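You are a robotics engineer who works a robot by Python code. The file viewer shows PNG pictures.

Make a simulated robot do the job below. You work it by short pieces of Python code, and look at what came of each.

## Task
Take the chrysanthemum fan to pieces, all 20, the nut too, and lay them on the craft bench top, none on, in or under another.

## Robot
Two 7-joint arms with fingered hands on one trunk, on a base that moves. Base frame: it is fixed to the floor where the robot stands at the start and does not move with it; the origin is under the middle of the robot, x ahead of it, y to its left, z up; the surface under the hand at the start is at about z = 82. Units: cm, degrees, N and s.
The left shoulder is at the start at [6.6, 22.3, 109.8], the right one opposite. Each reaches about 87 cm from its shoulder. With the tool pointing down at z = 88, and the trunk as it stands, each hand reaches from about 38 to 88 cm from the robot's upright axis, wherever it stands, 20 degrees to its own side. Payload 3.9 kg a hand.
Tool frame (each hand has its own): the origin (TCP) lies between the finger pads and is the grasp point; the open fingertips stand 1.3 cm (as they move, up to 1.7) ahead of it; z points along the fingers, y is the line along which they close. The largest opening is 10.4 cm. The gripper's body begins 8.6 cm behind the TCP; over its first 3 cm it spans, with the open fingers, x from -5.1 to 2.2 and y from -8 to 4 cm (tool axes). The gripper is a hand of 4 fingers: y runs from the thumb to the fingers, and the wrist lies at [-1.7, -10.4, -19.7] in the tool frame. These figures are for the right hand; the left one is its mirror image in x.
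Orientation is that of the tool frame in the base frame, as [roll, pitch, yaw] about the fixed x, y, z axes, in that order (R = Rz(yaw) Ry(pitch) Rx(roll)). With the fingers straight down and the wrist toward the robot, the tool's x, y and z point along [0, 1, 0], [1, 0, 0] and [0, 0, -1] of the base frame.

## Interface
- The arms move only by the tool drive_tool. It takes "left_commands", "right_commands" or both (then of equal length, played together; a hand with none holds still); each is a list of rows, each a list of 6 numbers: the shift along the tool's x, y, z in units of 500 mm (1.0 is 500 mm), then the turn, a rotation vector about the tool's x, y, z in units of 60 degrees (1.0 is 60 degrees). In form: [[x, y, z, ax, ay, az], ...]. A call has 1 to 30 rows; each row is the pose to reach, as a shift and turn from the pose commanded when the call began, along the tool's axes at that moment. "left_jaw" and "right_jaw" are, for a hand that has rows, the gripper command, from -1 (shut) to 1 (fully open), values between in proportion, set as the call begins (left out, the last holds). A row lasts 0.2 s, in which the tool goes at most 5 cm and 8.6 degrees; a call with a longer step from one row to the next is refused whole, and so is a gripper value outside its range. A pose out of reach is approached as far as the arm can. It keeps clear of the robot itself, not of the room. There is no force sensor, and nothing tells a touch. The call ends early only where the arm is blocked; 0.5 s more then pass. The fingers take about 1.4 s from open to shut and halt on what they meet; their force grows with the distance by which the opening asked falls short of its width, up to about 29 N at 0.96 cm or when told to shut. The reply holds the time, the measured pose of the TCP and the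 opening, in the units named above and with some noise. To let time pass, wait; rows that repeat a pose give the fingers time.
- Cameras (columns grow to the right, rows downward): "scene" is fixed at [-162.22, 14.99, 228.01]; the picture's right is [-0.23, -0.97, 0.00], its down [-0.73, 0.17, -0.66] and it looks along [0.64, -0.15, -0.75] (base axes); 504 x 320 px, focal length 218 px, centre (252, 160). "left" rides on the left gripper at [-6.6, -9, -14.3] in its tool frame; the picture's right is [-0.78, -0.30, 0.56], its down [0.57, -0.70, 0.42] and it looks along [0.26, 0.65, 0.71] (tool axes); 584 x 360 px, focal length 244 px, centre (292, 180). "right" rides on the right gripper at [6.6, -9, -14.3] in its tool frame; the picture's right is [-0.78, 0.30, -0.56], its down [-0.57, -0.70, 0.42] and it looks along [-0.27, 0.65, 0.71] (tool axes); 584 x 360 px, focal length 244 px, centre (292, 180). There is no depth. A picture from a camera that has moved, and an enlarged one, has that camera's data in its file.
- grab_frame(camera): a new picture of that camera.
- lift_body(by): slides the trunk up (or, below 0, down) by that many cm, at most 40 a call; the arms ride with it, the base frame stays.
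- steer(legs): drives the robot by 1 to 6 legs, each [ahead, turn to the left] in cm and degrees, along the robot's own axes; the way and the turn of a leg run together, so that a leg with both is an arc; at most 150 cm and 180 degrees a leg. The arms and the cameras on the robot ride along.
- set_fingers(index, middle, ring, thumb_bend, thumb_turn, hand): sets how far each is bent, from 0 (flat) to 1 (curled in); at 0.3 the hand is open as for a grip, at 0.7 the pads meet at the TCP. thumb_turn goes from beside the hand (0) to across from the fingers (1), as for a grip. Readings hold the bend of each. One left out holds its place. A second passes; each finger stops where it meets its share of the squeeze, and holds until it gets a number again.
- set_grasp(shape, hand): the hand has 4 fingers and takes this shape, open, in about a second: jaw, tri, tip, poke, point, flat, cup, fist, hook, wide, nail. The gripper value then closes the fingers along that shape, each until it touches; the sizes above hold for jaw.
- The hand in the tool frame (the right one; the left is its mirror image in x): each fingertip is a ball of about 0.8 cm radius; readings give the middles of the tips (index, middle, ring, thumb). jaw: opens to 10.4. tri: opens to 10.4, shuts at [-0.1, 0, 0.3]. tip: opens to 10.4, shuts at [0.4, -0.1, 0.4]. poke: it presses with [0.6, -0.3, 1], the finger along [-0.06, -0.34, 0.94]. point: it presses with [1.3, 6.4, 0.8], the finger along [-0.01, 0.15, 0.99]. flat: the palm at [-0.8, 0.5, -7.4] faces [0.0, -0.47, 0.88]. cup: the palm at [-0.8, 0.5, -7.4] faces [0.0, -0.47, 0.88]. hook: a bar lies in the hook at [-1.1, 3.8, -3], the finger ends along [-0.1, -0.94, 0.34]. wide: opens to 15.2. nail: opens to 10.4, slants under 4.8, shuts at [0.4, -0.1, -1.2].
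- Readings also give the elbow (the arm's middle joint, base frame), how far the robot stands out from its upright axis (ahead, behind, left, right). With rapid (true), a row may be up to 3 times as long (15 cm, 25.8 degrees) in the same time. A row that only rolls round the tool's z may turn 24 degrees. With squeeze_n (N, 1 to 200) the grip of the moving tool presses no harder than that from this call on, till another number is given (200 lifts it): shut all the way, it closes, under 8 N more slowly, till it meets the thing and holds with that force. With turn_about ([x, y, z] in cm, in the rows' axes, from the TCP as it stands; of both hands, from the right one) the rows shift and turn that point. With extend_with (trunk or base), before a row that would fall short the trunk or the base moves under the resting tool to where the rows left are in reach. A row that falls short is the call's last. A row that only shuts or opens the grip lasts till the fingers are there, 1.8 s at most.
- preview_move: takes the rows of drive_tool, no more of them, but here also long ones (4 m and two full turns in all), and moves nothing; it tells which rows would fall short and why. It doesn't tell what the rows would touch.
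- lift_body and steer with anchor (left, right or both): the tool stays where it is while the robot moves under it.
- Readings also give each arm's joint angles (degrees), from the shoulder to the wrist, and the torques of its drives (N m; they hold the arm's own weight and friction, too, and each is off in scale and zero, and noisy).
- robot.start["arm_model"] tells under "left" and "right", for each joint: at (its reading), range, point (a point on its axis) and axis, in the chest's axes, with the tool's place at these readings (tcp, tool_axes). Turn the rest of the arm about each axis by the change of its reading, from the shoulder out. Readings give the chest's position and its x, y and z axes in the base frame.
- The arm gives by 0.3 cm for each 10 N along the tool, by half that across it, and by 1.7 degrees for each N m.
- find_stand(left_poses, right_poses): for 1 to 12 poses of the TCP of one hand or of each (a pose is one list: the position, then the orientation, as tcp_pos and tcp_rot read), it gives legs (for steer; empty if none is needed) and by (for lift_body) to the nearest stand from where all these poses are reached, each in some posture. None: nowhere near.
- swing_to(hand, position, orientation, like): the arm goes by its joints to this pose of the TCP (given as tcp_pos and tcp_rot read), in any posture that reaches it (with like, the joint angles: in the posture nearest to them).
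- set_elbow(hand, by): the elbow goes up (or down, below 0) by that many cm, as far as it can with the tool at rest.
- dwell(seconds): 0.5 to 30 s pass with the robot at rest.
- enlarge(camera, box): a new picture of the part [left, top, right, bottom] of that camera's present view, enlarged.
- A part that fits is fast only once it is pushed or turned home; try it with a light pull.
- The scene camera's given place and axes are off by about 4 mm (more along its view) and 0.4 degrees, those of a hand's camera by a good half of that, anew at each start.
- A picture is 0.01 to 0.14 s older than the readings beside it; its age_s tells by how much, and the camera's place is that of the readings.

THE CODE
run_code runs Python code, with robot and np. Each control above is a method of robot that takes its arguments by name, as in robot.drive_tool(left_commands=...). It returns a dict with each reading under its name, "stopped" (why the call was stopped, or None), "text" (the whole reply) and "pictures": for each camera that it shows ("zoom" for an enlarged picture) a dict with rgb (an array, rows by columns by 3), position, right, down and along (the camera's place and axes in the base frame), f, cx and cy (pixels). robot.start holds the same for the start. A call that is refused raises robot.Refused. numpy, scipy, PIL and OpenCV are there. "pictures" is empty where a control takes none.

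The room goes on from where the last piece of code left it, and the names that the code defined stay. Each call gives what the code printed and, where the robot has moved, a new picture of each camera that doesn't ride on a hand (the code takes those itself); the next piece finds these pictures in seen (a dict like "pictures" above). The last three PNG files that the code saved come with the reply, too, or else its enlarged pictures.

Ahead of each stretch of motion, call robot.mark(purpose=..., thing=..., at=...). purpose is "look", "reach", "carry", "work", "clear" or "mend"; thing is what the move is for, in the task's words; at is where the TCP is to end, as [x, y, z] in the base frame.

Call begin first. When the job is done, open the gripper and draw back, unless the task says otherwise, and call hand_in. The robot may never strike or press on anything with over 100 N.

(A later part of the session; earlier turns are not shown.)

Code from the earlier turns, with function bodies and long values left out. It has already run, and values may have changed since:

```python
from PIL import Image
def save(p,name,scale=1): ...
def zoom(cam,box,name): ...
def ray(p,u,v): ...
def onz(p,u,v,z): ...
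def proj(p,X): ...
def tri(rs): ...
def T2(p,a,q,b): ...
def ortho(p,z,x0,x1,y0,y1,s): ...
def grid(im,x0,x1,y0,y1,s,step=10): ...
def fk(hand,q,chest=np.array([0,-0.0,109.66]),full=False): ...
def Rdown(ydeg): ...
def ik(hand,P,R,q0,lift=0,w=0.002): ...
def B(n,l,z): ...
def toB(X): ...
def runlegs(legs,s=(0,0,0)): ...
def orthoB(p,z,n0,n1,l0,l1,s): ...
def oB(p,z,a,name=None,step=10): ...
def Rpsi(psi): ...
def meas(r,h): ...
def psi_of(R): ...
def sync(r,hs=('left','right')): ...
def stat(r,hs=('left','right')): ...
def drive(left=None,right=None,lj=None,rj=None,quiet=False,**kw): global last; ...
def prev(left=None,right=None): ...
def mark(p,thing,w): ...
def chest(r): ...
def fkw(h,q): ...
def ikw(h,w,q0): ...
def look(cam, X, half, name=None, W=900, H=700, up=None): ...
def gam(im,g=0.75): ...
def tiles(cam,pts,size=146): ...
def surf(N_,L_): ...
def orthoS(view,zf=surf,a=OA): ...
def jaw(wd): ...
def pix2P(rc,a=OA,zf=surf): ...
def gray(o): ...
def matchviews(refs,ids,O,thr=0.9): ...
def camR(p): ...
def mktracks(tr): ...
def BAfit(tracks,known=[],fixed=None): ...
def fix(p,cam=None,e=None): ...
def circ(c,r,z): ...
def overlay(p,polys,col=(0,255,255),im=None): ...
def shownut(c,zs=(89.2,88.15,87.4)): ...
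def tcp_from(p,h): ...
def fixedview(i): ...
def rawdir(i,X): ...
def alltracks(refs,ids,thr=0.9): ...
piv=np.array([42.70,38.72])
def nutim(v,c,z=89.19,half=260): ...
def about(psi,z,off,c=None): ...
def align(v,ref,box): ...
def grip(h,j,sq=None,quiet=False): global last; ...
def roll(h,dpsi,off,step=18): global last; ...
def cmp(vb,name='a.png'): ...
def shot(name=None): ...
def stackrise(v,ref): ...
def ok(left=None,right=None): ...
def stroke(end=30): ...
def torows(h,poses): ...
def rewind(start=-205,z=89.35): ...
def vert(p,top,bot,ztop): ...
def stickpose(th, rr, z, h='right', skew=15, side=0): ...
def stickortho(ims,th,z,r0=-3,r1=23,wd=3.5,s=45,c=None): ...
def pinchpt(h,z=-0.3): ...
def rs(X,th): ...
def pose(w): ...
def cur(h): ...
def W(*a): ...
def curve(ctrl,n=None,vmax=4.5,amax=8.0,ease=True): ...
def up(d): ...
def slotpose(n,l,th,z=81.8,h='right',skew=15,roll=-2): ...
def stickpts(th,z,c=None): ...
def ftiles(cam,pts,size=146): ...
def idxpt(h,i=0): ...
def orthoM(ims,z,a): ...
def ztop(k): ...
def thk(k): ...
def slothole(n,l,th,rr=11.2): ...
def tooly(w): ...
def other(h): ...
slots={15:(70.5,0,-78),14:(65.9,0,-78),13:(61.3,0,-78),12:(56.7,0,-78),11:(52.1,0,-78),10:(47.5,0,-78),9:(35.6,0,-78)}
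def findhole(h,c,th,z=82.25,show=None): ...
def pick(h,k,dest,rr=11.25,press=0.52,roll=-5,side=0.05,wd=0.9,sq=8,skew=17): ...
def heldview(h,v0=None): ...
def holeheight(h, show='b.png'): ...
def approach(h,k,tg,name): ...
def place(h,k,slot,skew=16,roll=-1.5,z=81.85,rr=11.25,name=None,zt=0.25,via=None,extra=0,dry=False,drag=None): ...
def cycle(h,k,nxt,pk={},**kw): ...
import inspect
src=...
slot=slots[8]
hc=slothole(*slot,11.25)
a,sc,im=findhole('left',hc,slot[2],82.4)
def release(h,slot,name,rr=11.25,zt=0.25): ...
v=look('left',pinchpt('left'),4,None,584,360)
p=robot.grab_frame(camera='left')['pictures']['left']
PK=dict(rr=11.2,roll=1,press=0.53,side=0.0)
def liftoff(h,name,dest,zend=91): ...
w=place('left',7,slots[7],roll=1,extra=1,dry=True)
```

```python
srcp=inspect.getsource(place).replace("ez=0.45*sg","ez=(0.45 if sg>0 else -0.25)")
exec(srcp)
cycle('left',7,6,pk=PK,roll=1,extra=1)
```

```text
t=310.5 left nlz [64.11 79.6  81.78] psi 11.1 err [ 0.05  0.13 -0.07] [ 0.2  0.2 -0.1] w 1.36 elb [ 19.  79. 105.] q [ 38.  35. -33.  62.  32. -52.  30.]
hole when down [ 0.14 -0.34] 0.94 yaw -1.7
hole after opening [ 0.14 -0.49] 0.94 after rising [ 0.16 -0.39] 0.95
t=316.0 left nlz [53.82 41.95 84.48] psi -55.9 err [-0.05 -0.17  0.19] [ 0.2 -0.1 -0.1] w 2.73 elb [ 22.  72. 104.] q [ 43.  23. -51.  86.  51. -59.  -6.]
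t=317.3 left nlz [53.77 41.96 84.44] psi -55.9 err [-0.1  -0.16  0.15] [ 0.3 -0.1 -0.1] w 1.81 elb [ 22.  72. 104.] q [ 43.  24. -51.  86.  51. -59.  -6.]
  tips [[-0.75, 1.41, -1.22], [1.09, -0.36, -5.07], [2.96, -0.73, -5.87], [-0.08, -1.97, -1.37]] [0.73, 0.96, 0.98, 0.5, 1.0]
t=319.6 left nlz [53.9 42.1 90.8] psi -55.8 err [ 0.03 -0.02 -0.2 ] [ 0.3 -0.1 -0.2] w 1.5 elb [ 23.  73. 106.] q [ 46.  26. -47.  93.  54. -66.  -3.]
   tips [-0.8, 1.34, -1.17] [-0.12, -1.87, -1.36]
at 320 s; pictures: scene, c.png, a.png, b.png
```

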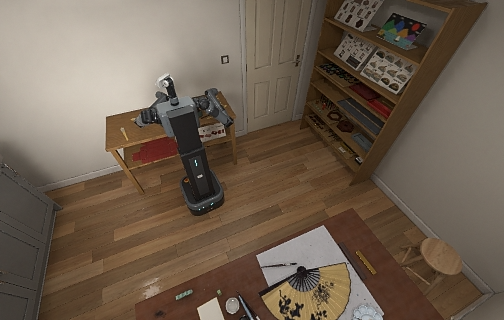

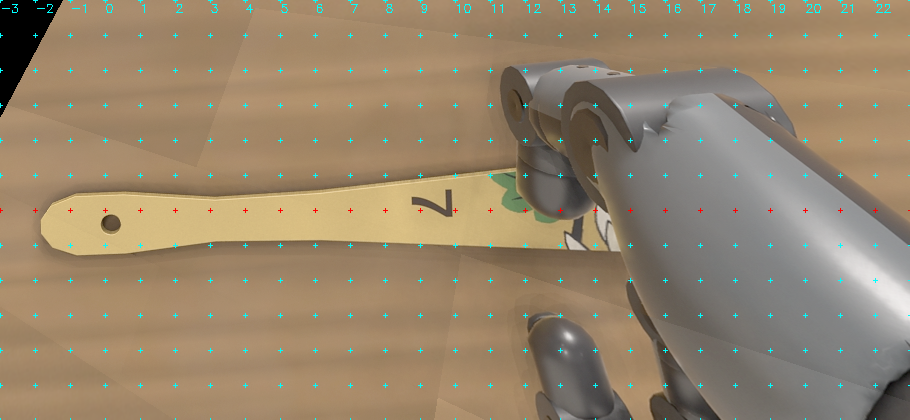

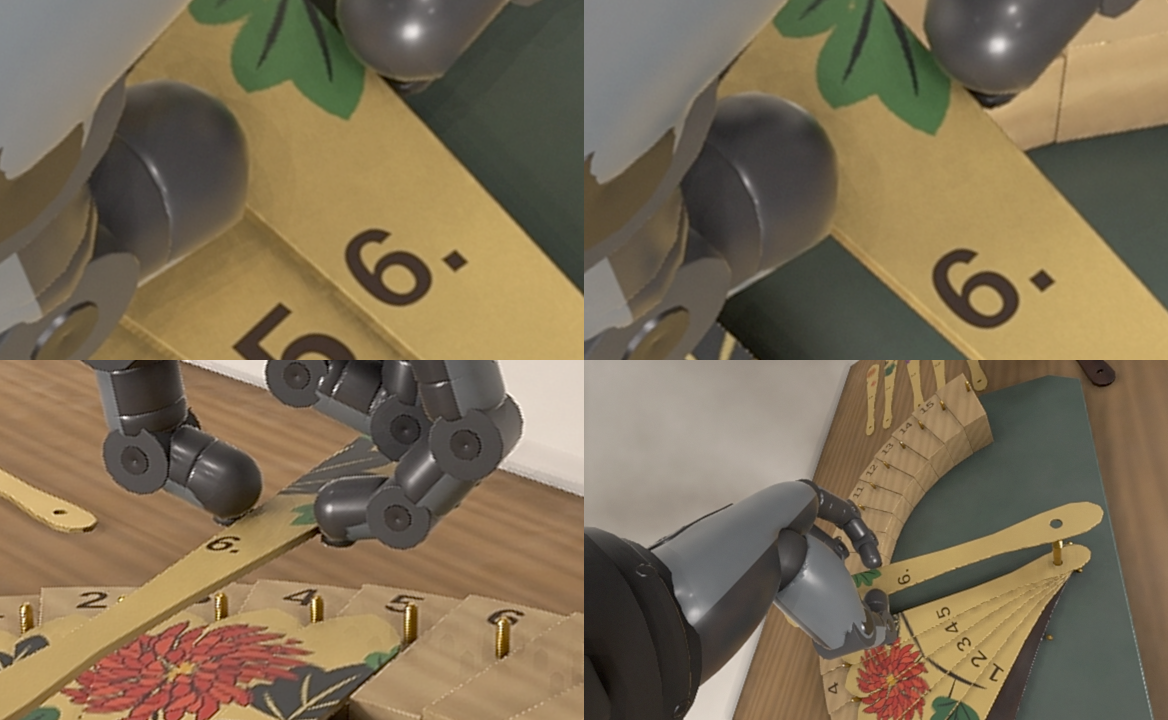

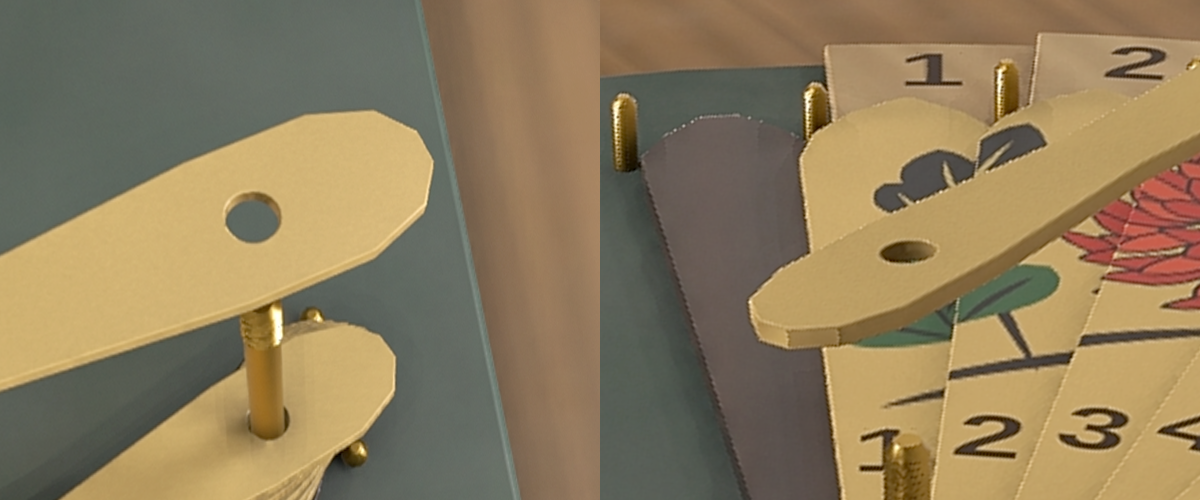

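```python
cycle('left',6,5,pk=PK,roll=1,extra=1)
```

```text
t=322.9 left nlz [59.08 79.77 81.94] psi 10.8 err [0.02 0.3  0.09] [-0.   0.1  0.2] w 1.46 elb [ 14.  82. 104.] q [ 27.  41. -30.  79.  29. -56.  34.]
hole when down [ 0.36 -0.09] 0.93 yaw -0.4
hole after opening [ 0.34 -0.19] 0.93 after rising [ 0.29 -0.16] 0.94
t=328.2 left nlz [53.14 43.83 84.19] psi -47.3 err [-0.1   0.09  0.14] [-0.1 -0.  -0.2] w 2.65 elb [ 20.  74. 103.] q [ 39.  26. -51.  92.  44. -59.   5.]
t=329.5 left nlz [53.13 43.78 84.2 ] psi -47.3 err [-0.12  0.04  0.15] [-0.1 -0.  -0.2] w 1.69 elb [ 20.  74. 103.] q [ 39.  26. -51.  92.  44. -59.   5.]
  tips [[-0.77, 1.38, -1.13], [1.13, -0.37, -5.04], [3.0, -0.63, -5.95], [-0.06, -1.78, -1.43]] [0.73, 0.96, 0.98, 0.5, 1.0]
t=331.8 left nlz [53.2  43.95 91.05] psi -47.4 err [-0.04  0.21  0.05] [ 0.1 -0.1 -0.1] w 1.42 elb [ 21.  75. 105.] q [ 42.  28. -47.  98.  47. -67.   8.]
   tips [-0.76, 1.33, -1.16] [0.0, -1.86, -1.32]
at 332 s; pictures: scene, c.png, a.png, b.png
```

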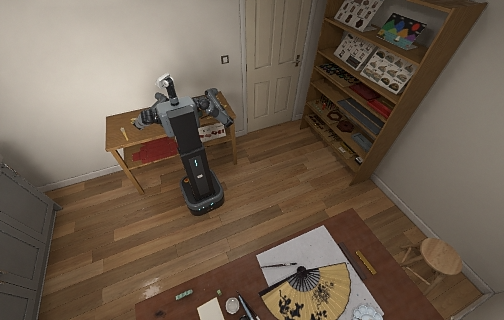

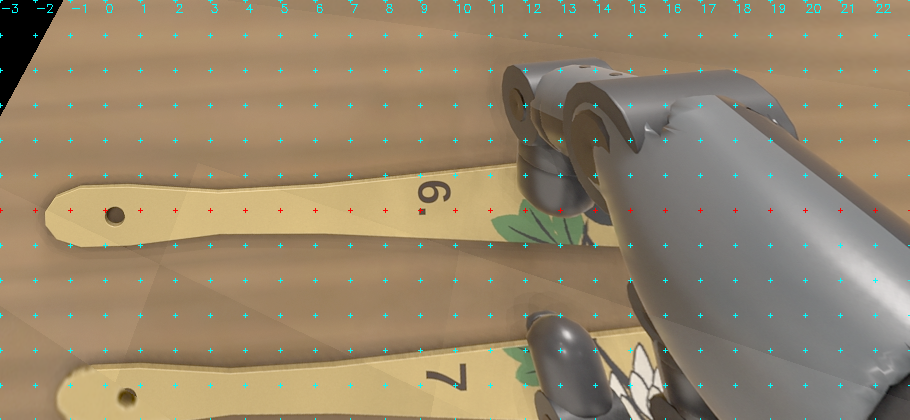

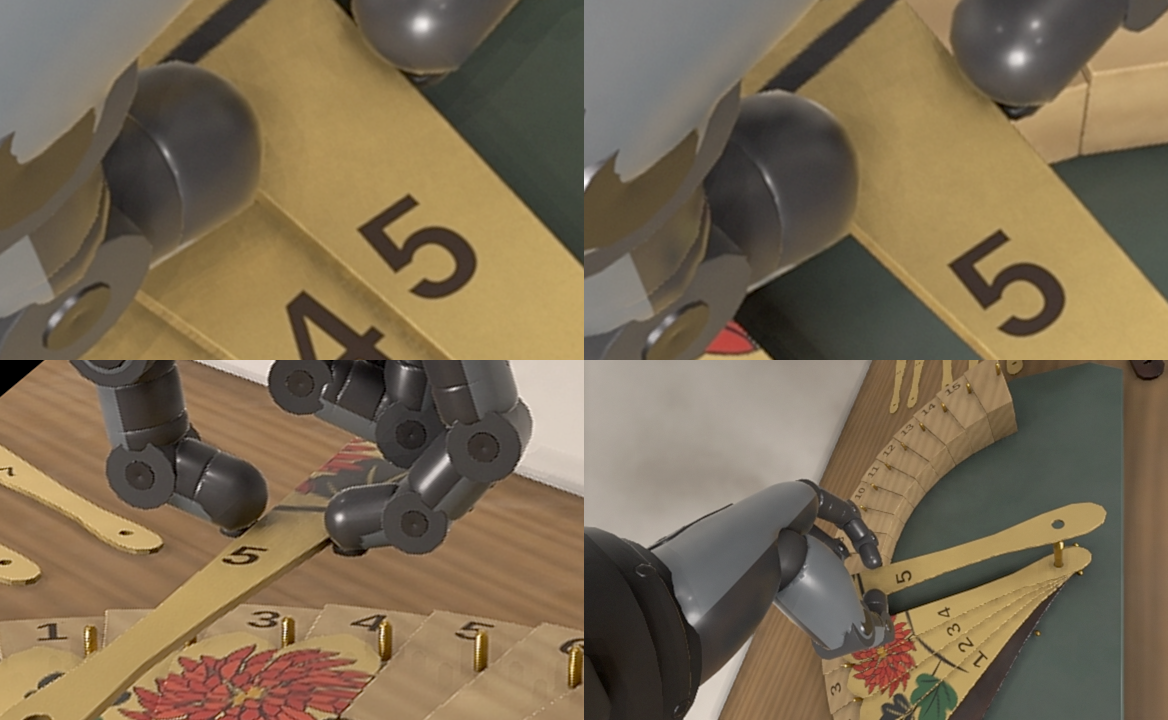

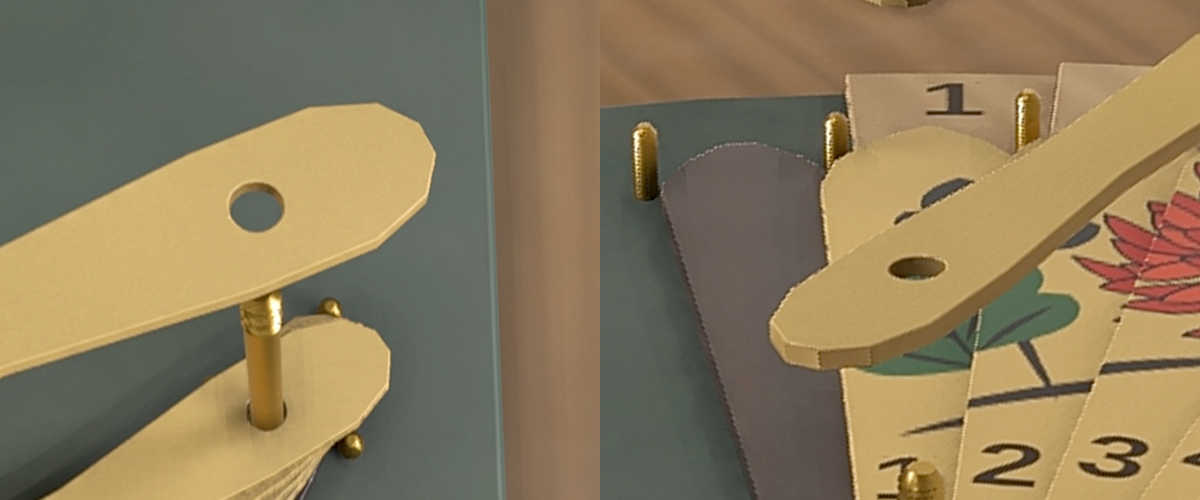

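```python
cycle('left',5,4,pk=PK,roll=1,extra=1)
```

```text
t=335.0 left nlz [53.96 79.76 81.89] psi 10.9 err [-0.1   0.29  0.04] [ 0.  -0.1  0.1] w 1.36 elb [  9.  84. 103.] q [ 17.  45. -27.  92.  27. -58.  38.]
hole when down [0.21 0.14] 0.94 yaw 0.7
hole after opening [0.21 0.26] 0.94 after rising [0.19 0.24] 0.94
t=340.3 left nlz [52.3  45.34 84.1 ] psi -38.9 err [-0.08  0.1   0.28] [-0.2 -0.1 -0.1] w 2.77 elb [ 18.  75. 102.] q [ 35.  28. -50.  96.  36. -60.  15.]
t=341.8 left nlz [52.32 45.23 83.99] psi -38.9 err [-0.06 -0.01  0.17] [-0.3 -0.1 -0.1] w 1.62 elb [ 18.  75. 102.] q [ 35.  28. -50.  96.  36. -60.  15.]
  tips [[-0.76, 1.26, -1.27], [1.14, -0.34, -5.12], [2.98, -0.7, -5.96], [-0.02, -1.89, -1.37]] [0.73, 0.97, 0.99, 0.5, 1.0]
t=344.2 left nlz [52.2  45.55 90.84] psi -38.9 err [-0.19  0.31 -0.16] [-0.1 -0.1 -0.1] w 1.37 elb [ 20.  76. 104.] q [ 39.  30. -47. 103.  40. -68.  18.]
   tips [-0.82, 1.28, -1.11] [0.02, -1.8, -1.29]
at 344 s; pictures: scene, c.png, a.png, b.png
```

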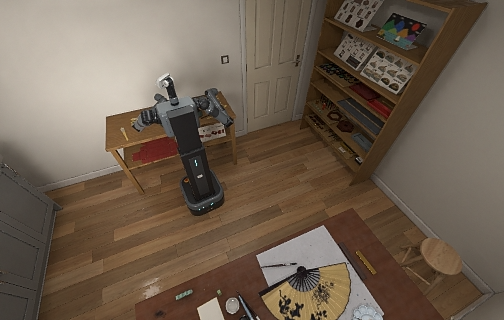

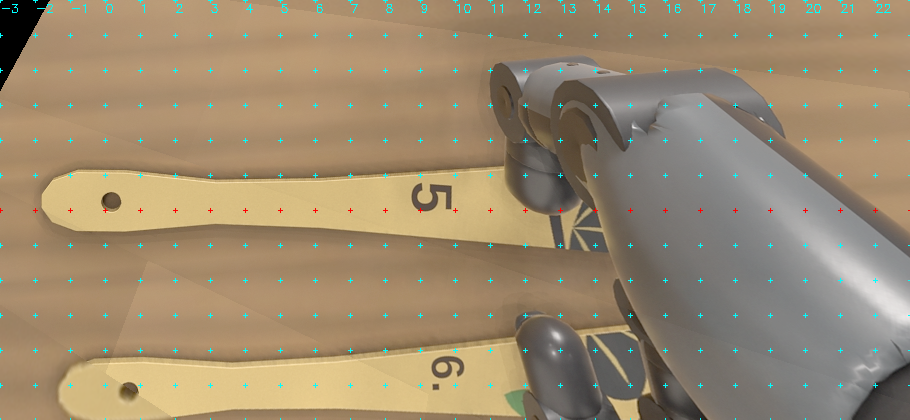

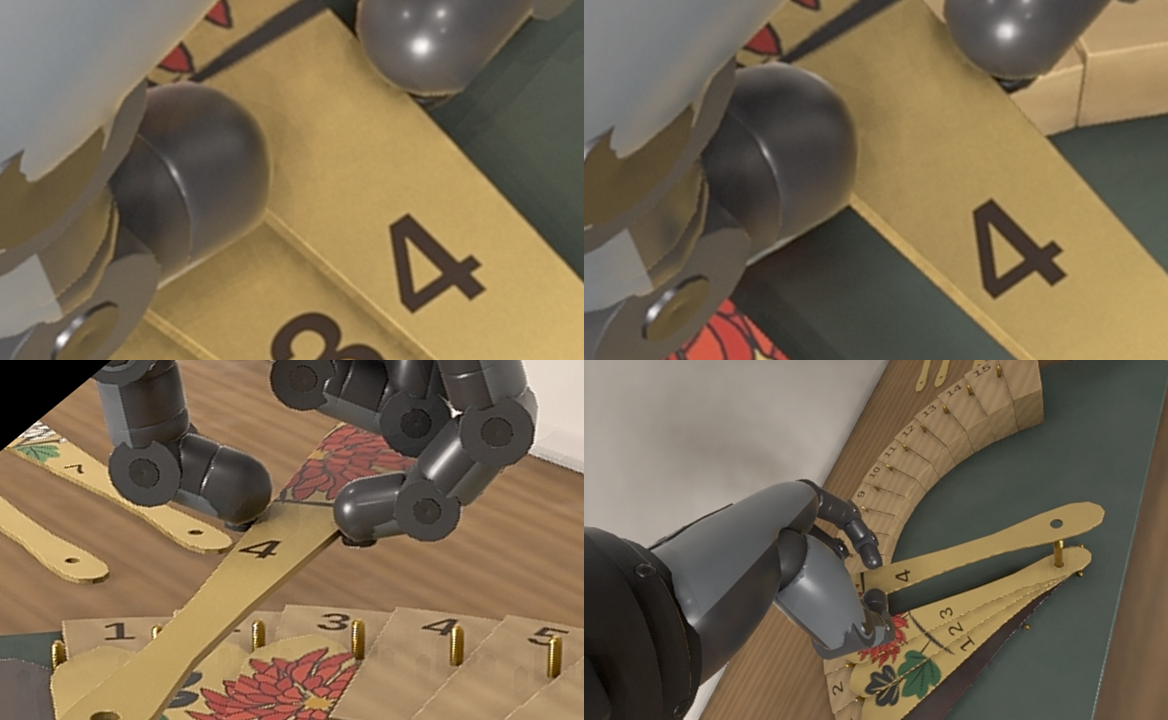

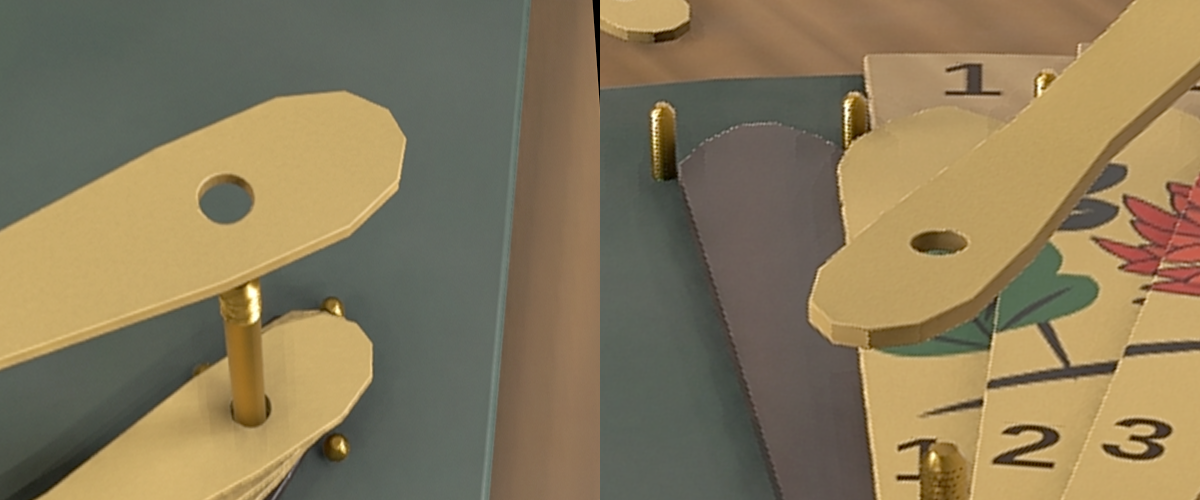

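```python
cycle('left',4,3,pk=PK,roll=1,extra=1)
```

```text
t=347.3 left nlz [49.06 79.58 81.88] psi 11.2 err [0.   0.11 0.03] [-0.  -0.1 -0.2] w 1.36 elb [  4.  85. 103.] q [  8.  48. -24. 102.  25. -58.  40.]
hole when down [ 0.34 -0.06] 0.94 yaw -0.3
hole after opening [ 0.34 -0.04] 0.94 after rising [0.31 0.09] 0.95
t=352.3 left nlz [51.4  46.79 83.74] psi -30.2 err [0.09 0.19 0.16] [ 0.3   0.09 -0.3 ] w 2.79 elb [ 17.  76. 101.] q [ 32.  29. -50.  99.  28. -62.  25.]
t=353.6 left nlz [51.38 46.75 83.66] psi -30.4 err [0.07 0.15 0.08] [ 0.1 -0.  -0.1] w 1.73 elb [ 17.  75. 101.] q [ 32.  29. -50.  99.  28. -62.  25.]
  tips [[-0.79, 1.43, -1.15], [1.09, -0.33, -4.96], [2.98, -0.6, -5.8], [0.06, -1.79, -1.37]] [0.73, 0.96, 0.98, 0.5, 1.0]
t=356.0 left nlz [51.22 46.7  90.92] psi -30.3 err [-0.09  0.1  -0.08] [ 0.4  0.1 -0.2] w 1.32 elb [ 18.  76. 103.] q [ 36.  30. -46. 107.  33. -72.  26.]
   tips [-0.8, 1.32, -1.08] [-0.02, -1.8, -1.24]
at 356 s; pictures: scene, c.png, a.png, b.png
```

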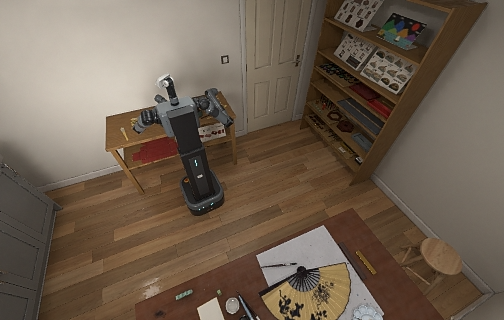

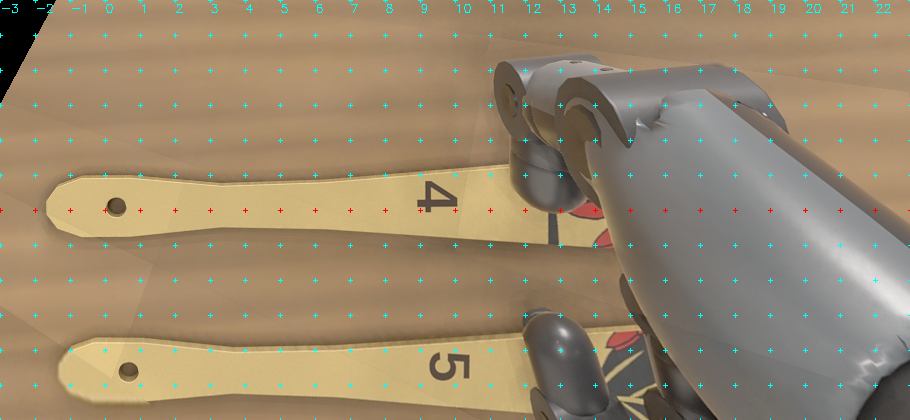

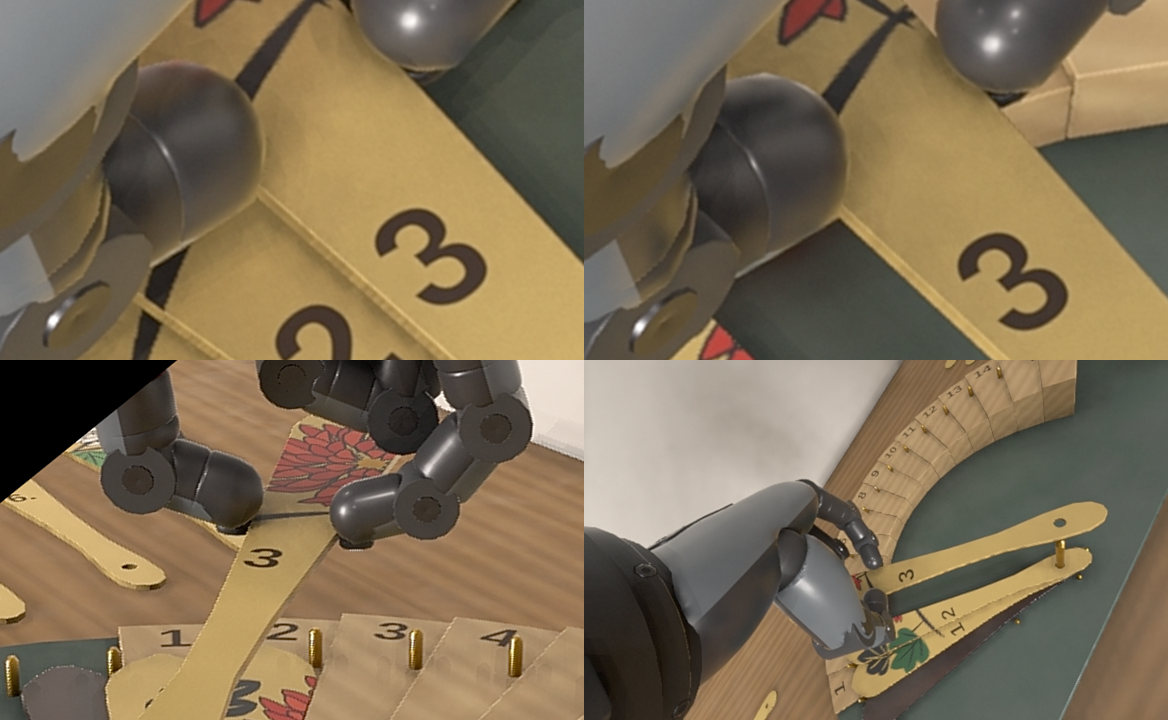

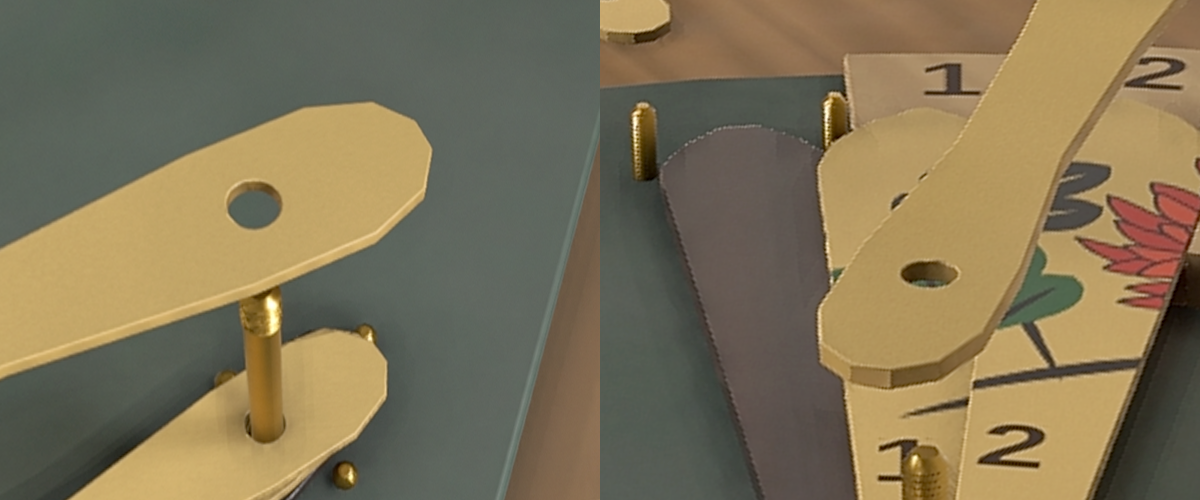

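```python
cycle('left',3,2,pk=PK,roll=1,extra=1)
```

```text
t=359.4 left nlz [44.01 79.51 81.8 ] psi 10.8 err [-0.05  0.04 -0.05] [0.1 0.  0.2] w 1.3 elb [ -1.  85. 103.] q [ -3.  50. -20. 112.  23. -59.  41.]
hole when down [0.01 0.09] 0.94 yaw 0.4
hole after opening [-0.01 -0.09] 0.95 after rising [-0.14 -0.21] 0.95
t=364.7 left nlz [50.09 47.81 83.53] psi -22.1 err [0.04 0.03 0.18] [0.2 0.1 0.1] w 2.67 elb [ 15.  76. 100.] q [ 28.  29. -50. 102.  20. -65.  35.]
t=366.0 left nlz [49.95 47.76 83.46] psi -22.1 err [-0.1  -0.03  0.11] [0.2 0.1 0.1] w 1.7 elb [ 15.  76. 100.] q [ 28.  29. -50. 102.  21. -66.  35.]
  tips [[-0.85, 1.43, -1.14], [1.13, -0.28, -5.0], [2.99, -0.71, -5.94], [0.01, -1.93, -1.41]] [0.73, 0.96, 0.98, 0.5, 1.0]
t=368.4 left nlz [50.02 47.72 90.96] psi -22.0 err [-0.04 -0.07 -0.04] [ 0.3 -0.  -0. ] w 1.47 elb [ 17.  77. 102.] q [ 33.  31. -46. 110.  26. -75.  35.]
   tips [-0.84, 1.23, -1.19] [-0.02, -1.87, -1.27]
at 368 s; pictures: scene, c.png, a.png, b.png
```

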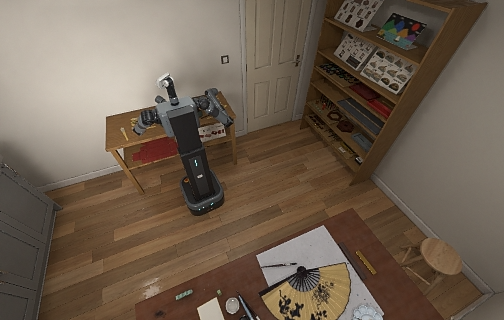

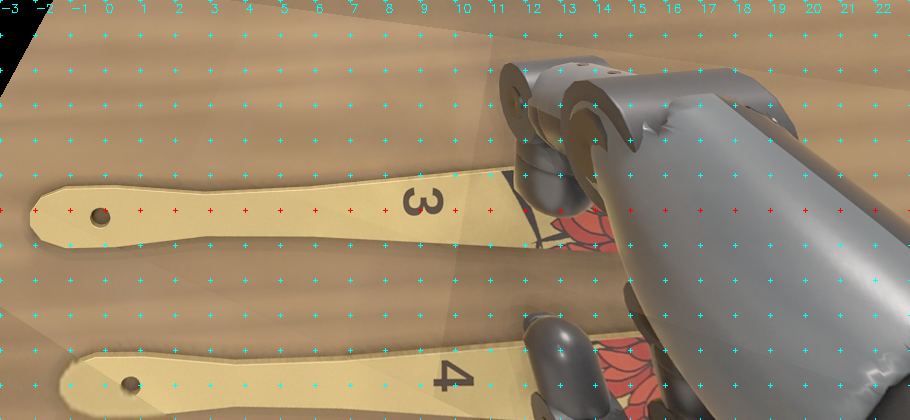

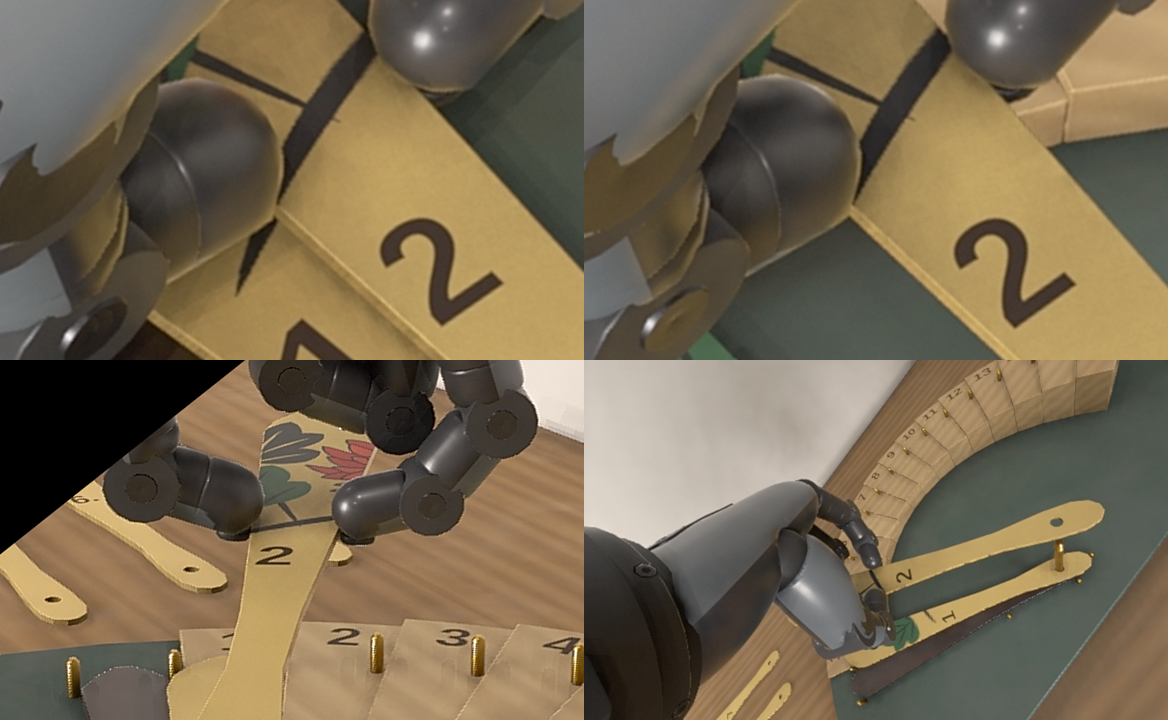

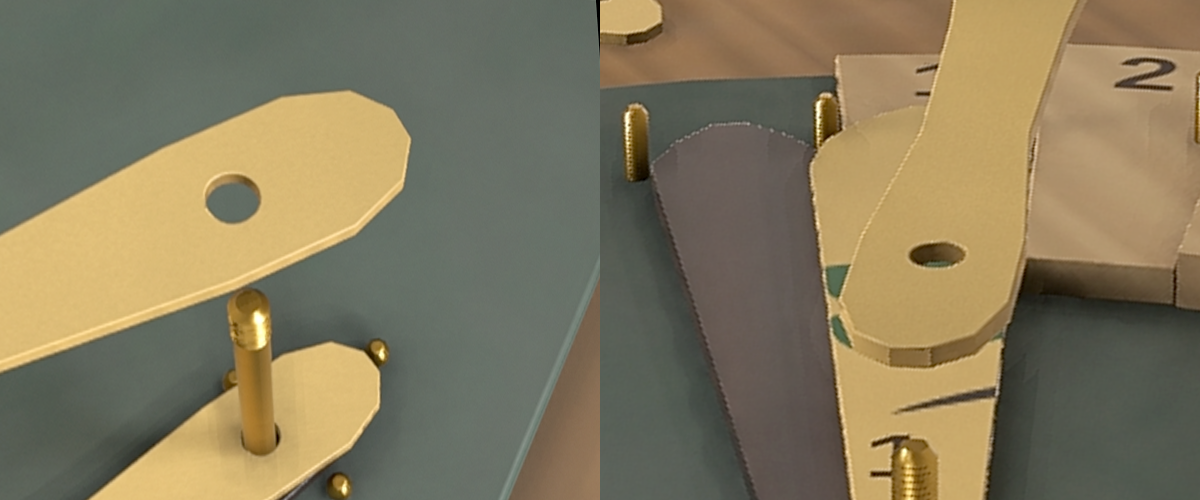

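```python
print([j['range'] for j in robot.start['arm_model']['left']['joints']] if 'joints' in robot.start['arm_model']['left'] else robot.start['arm_model']['left'].keys())
w=place('left',2,slots[2],roll=1,extra=1,dry=True)
cycle('left',2,1,pk=PK,roll=1,extra=1)
```

```text
dict_keys(['at', 'range', 'point', 'axis', 'slides', 'tcp', 'tool_axes'])
t=371.7 left nlz [39.02 79.25 81.85] psi 10.9 err [-0.04 -0.22  0.  ] [ 0.1 -0.1  0.1] w 1.38 elb [ -5.  85. 103.] q [-13.  50. -15. 120.  20. -59.  40.]
hole when down [-0.04 -0.26] 0.93 yaw -1.3
hole after opening [-0.04 -0.21] 0.95 after rising [-0.11 -0.04] 0.95
t=376.9 left nlz [48.42 48.83 83.26] psi -13.2 err [-0.21  0.06  0.15] [-0.   -0.01 -0.3 ] w 2.73 elb [13. 76. 99.] q [ 25.  29. -51. 105.  13. -69.  44.]
t=378.2 left nlz [48.5  48.71 83.32] psi -13.2 err [-0.14 -0.07  0.21] [-0.   -0.01 -0.3 ] w 1.61 elb [13. 76. 99.] q [ 25.  29. -51. 105.  13. -70.  44.]
  tips [[-0.78, 1.27, -1.21], [1.06, -0.35, -5.05], [3.03, -0.76, -5.76], [-0.05, -1.91, -1.42]] [0.73, 0.96, 0.98, 0.5, 1.0]
t=380.8 left nlz [48.7  48.77 90.74] psi -13.7 err [ 0.07 -0.   -0.26] [0.3 0.  0.2] w 1.44 elb [ 15.  76. 101.] q [ 29.  29. -46. 113.  19. -80.  43.]
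   tips [-0.78, 1.27, -1.21] [-0.04, -1.76, -1.26]
at 381 s; pictures: scene, c.png, a.png, b.png
```

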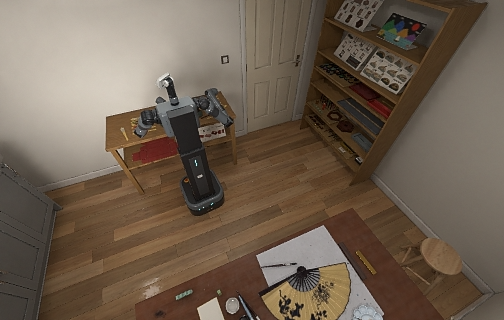

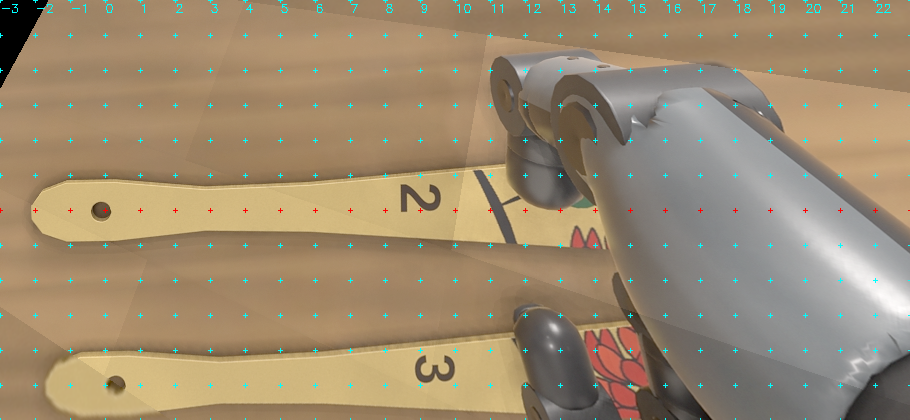

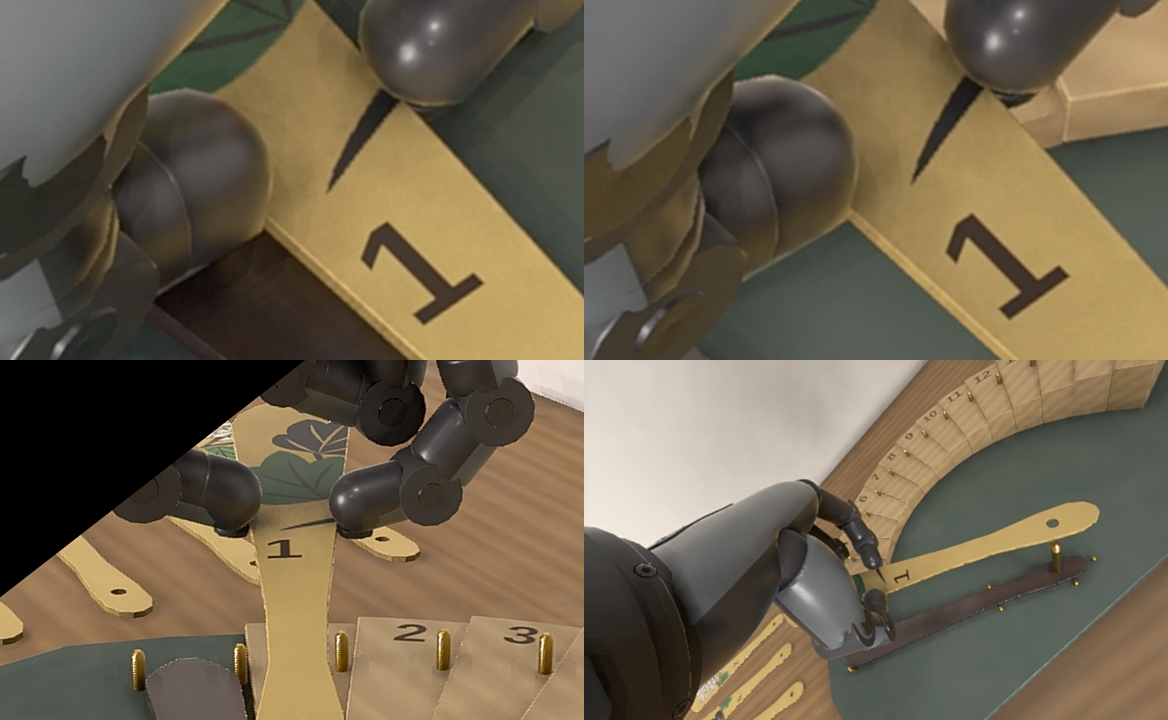

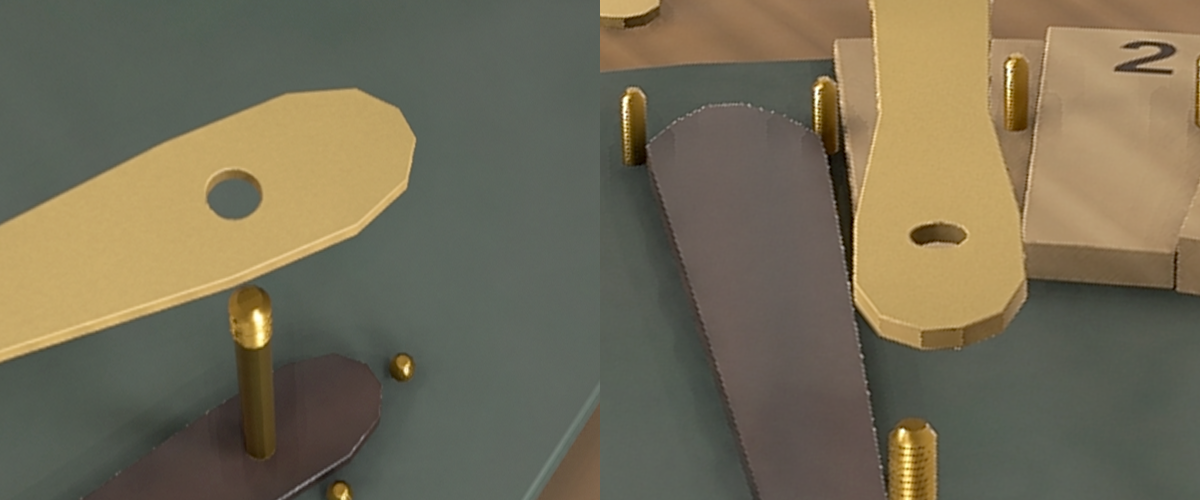

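```python
X=B(piv[0],piv[1],83.7)
v1=look('left',X,1.8,None,640,560);v2=look('right',X,1.8,None,640,560)
Image.fromarray(gam(np.hstack([v1['rgb'],v2['rgb']]))).save('a.png')
X=B(piv[0],piv[1],85.5)
v1=look('left',X,5,None,640,640);v2=look('right',X,5,None,640,640)
Image.fromarray(gam(np.hstack([v1['rgb'],v2['rgb']]))).save('b.png')
p=robot.grab_frame(camera='right')['pictures']['right'];Image.fromarray(gam(np.asarray(p['rgb']))).resize((1168,720),Image.LANCZOS).save('c.png')
print(robot.start['text'][:3000])
```

```text
clock: 0.0
left_tcp_pos: [34.13, 50.22, 104.18]
left_tcp_rot: [-180.0, 0.0, 90.0]
left_gripper_width: 10.37
left_shape: jaw
left_bend: [0.3, 0.3, 0.3, 0.3, 0.98]
left_fingertips: [[-1.26, 5.93, 0.37], [1.11, 5.97, 0.4], [3.47, 6.03, 0.01], [0.03, -5.98, 0.12]]
left_joint angles: [-10.8, 53.8, 60.7, 131.6, 78.6, -110.3, 7.7]
left_joint torques: [2.79, 6.4, 6.12, 1.42, -0.99, 0.83, 0.05]
left_elbow: [3.81, 47.25, 94.82]
right_tcp_pos: [55.57, 11.24, 114.13]
right_tcp_rot: [-179.9, -0.1, 90.0]
right_gripper_width: 10.36
right_shape: jaw
right_bend: [0.3, 0.3, 0.3, 0.3, 0.98]
right_fingertips: [[1.22, 5.93, 0.19], [-1.13, 6.0, 0.37], [-3.45, 5.93, 0.03], [0.05, -6.0, 0.09]]
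right_joint angles: [112.2, 31.1, -65.2, 69.9, -103.6, 92.7, -118.2]
right_joint torques: [17.81, 6.42, 8.61, -3.0, 0.35, -0.18, -0.07]
right_elbow: [34.92, -22.07, 125.24]
trunk travel left (down, up): [-55.0, 39.0]
robot x, y, heading: [-0.22, -0.1, 0.2]
stands out: [63.3, 23.5, 55.7, 29.6]
chest position: [-0.01, -0.06, 109.66]
chest axes: [[1.0, 0.0, -0.0001], [0.0, 1.0, -0.0002], [0.0001, 0.0002, 1.0]]
at 381 s; pictures: a.png, b.png, c.png
```

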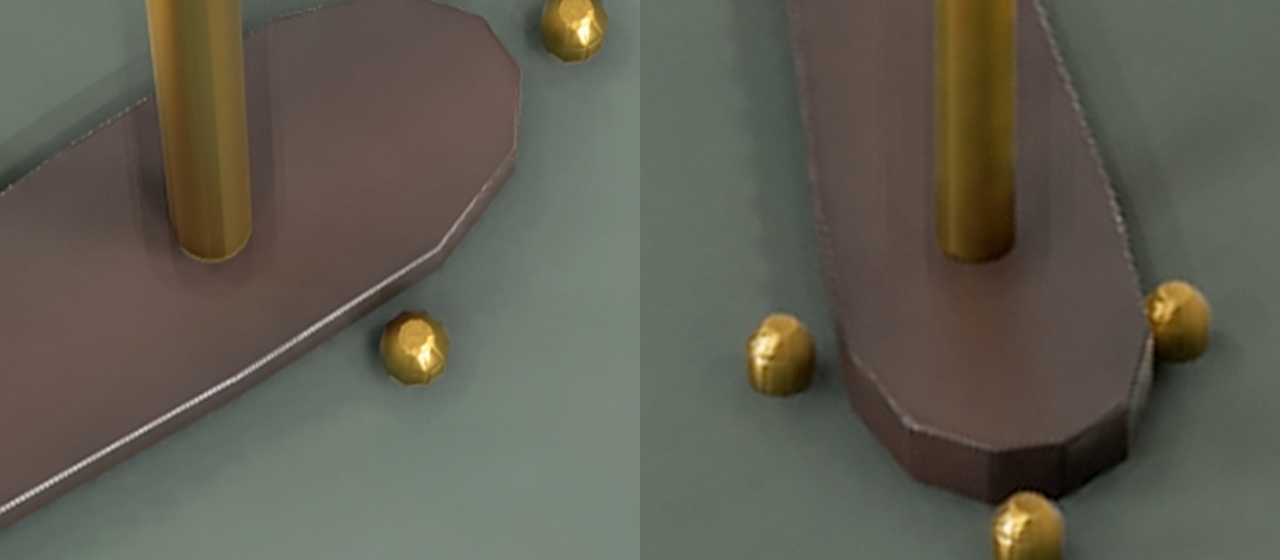

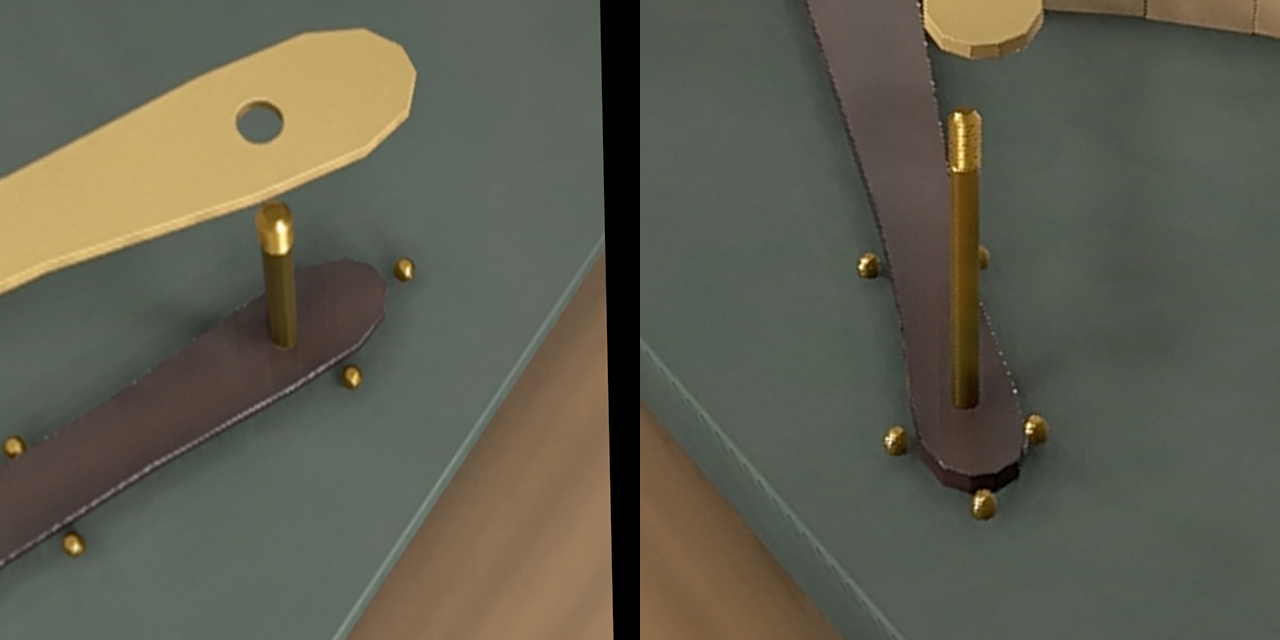

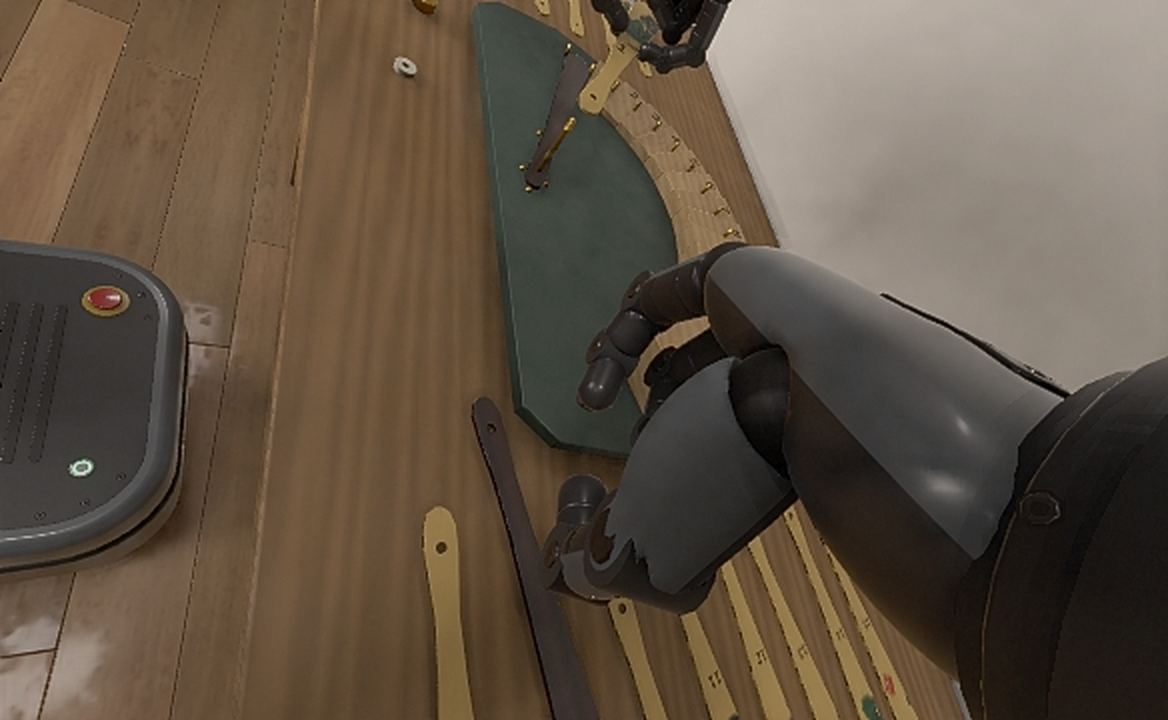

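```python
X=B(33.3,46.5,82.2)
v1=look('right',X,1.6,None,640,500)
try: v2=look('left',X,1.6,None,640,500)
except Exception as e: print(e);v2=look('right',B(34.3,55.9,82.4),2,None,640,500)
Image.fromarray(gam(np.hstack([v1['rgb'],v2['rgb']]))).save('a.png')
v3=look('right',B(34.3,55.9,82.4),2,'b.png',640,500)
import os;print(sorted(os.listdir('.'))[:200])
```

```text
402 is not a number from 0 to 360
['.link', '.mark', '.new', '.shown', 'a.png', 'b.png', 'c.png', 'l.png', 'now.json', 'pics', 'printed.txt', 'r.png', 'z.png']
at 381 s; pictures: a.png, b.png
```

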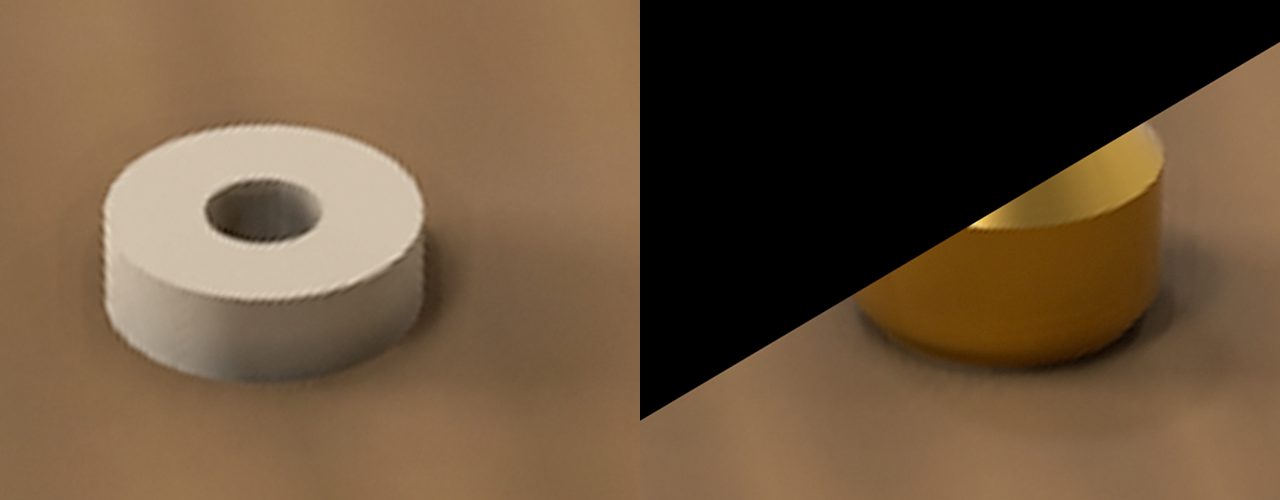

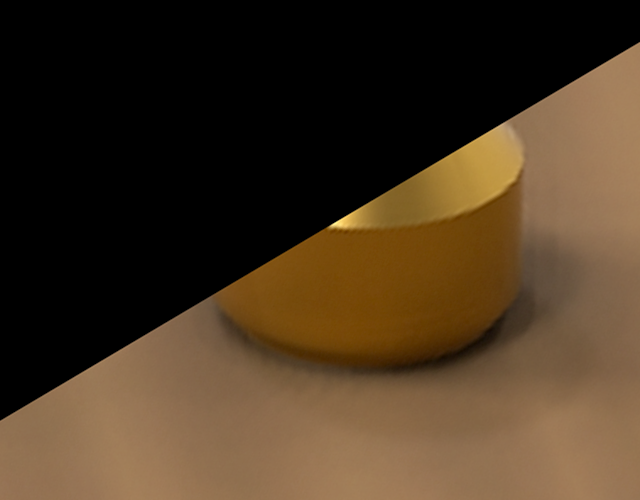

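```python
cycle('left',1,None,roll=1,extra=1)
out=[]
for X,hf in ((B(33.3,46.5,82.2),1.6),(B(34.3,55.9,82.5),2.0)):
    try: out.append(look('left',X,hf,None,640,500)['rgb'])
    except Exception as e: print(e);out.append(np.zeros((500,640,3),np.uint8))
Image.fromarray(gam(np.hstack(out))).save('a.png')
p=robot.grab_frame(camera='left')['pictures']['left'];Image.fromarray(gam(np.asarray(p['rgb']))).resize((1168,720),Image.LANCZOS).save('b.png')
```

```text
t=383.9 left nlz [34.27 79.55 82.02] psi 11.0 err [0.21 0.08 0.17] [ 0.1  0.2 -0. ] w 1.34 elb [-11.  84. 103.] q [-24.  47. -10. 127.  17. -58.  38.]
hole when down [ 0.21 -0.39] 0.92 yaw -2.0
hole after opening [ 0.24 -0.39] 0.93 after rising [ 0.31 -0.54] 0.94
1199 is not a number from 0 to 584
689 is not a number from 0 to 584
at 386 s; pictures: scene, c.png, a.png, b.png
```

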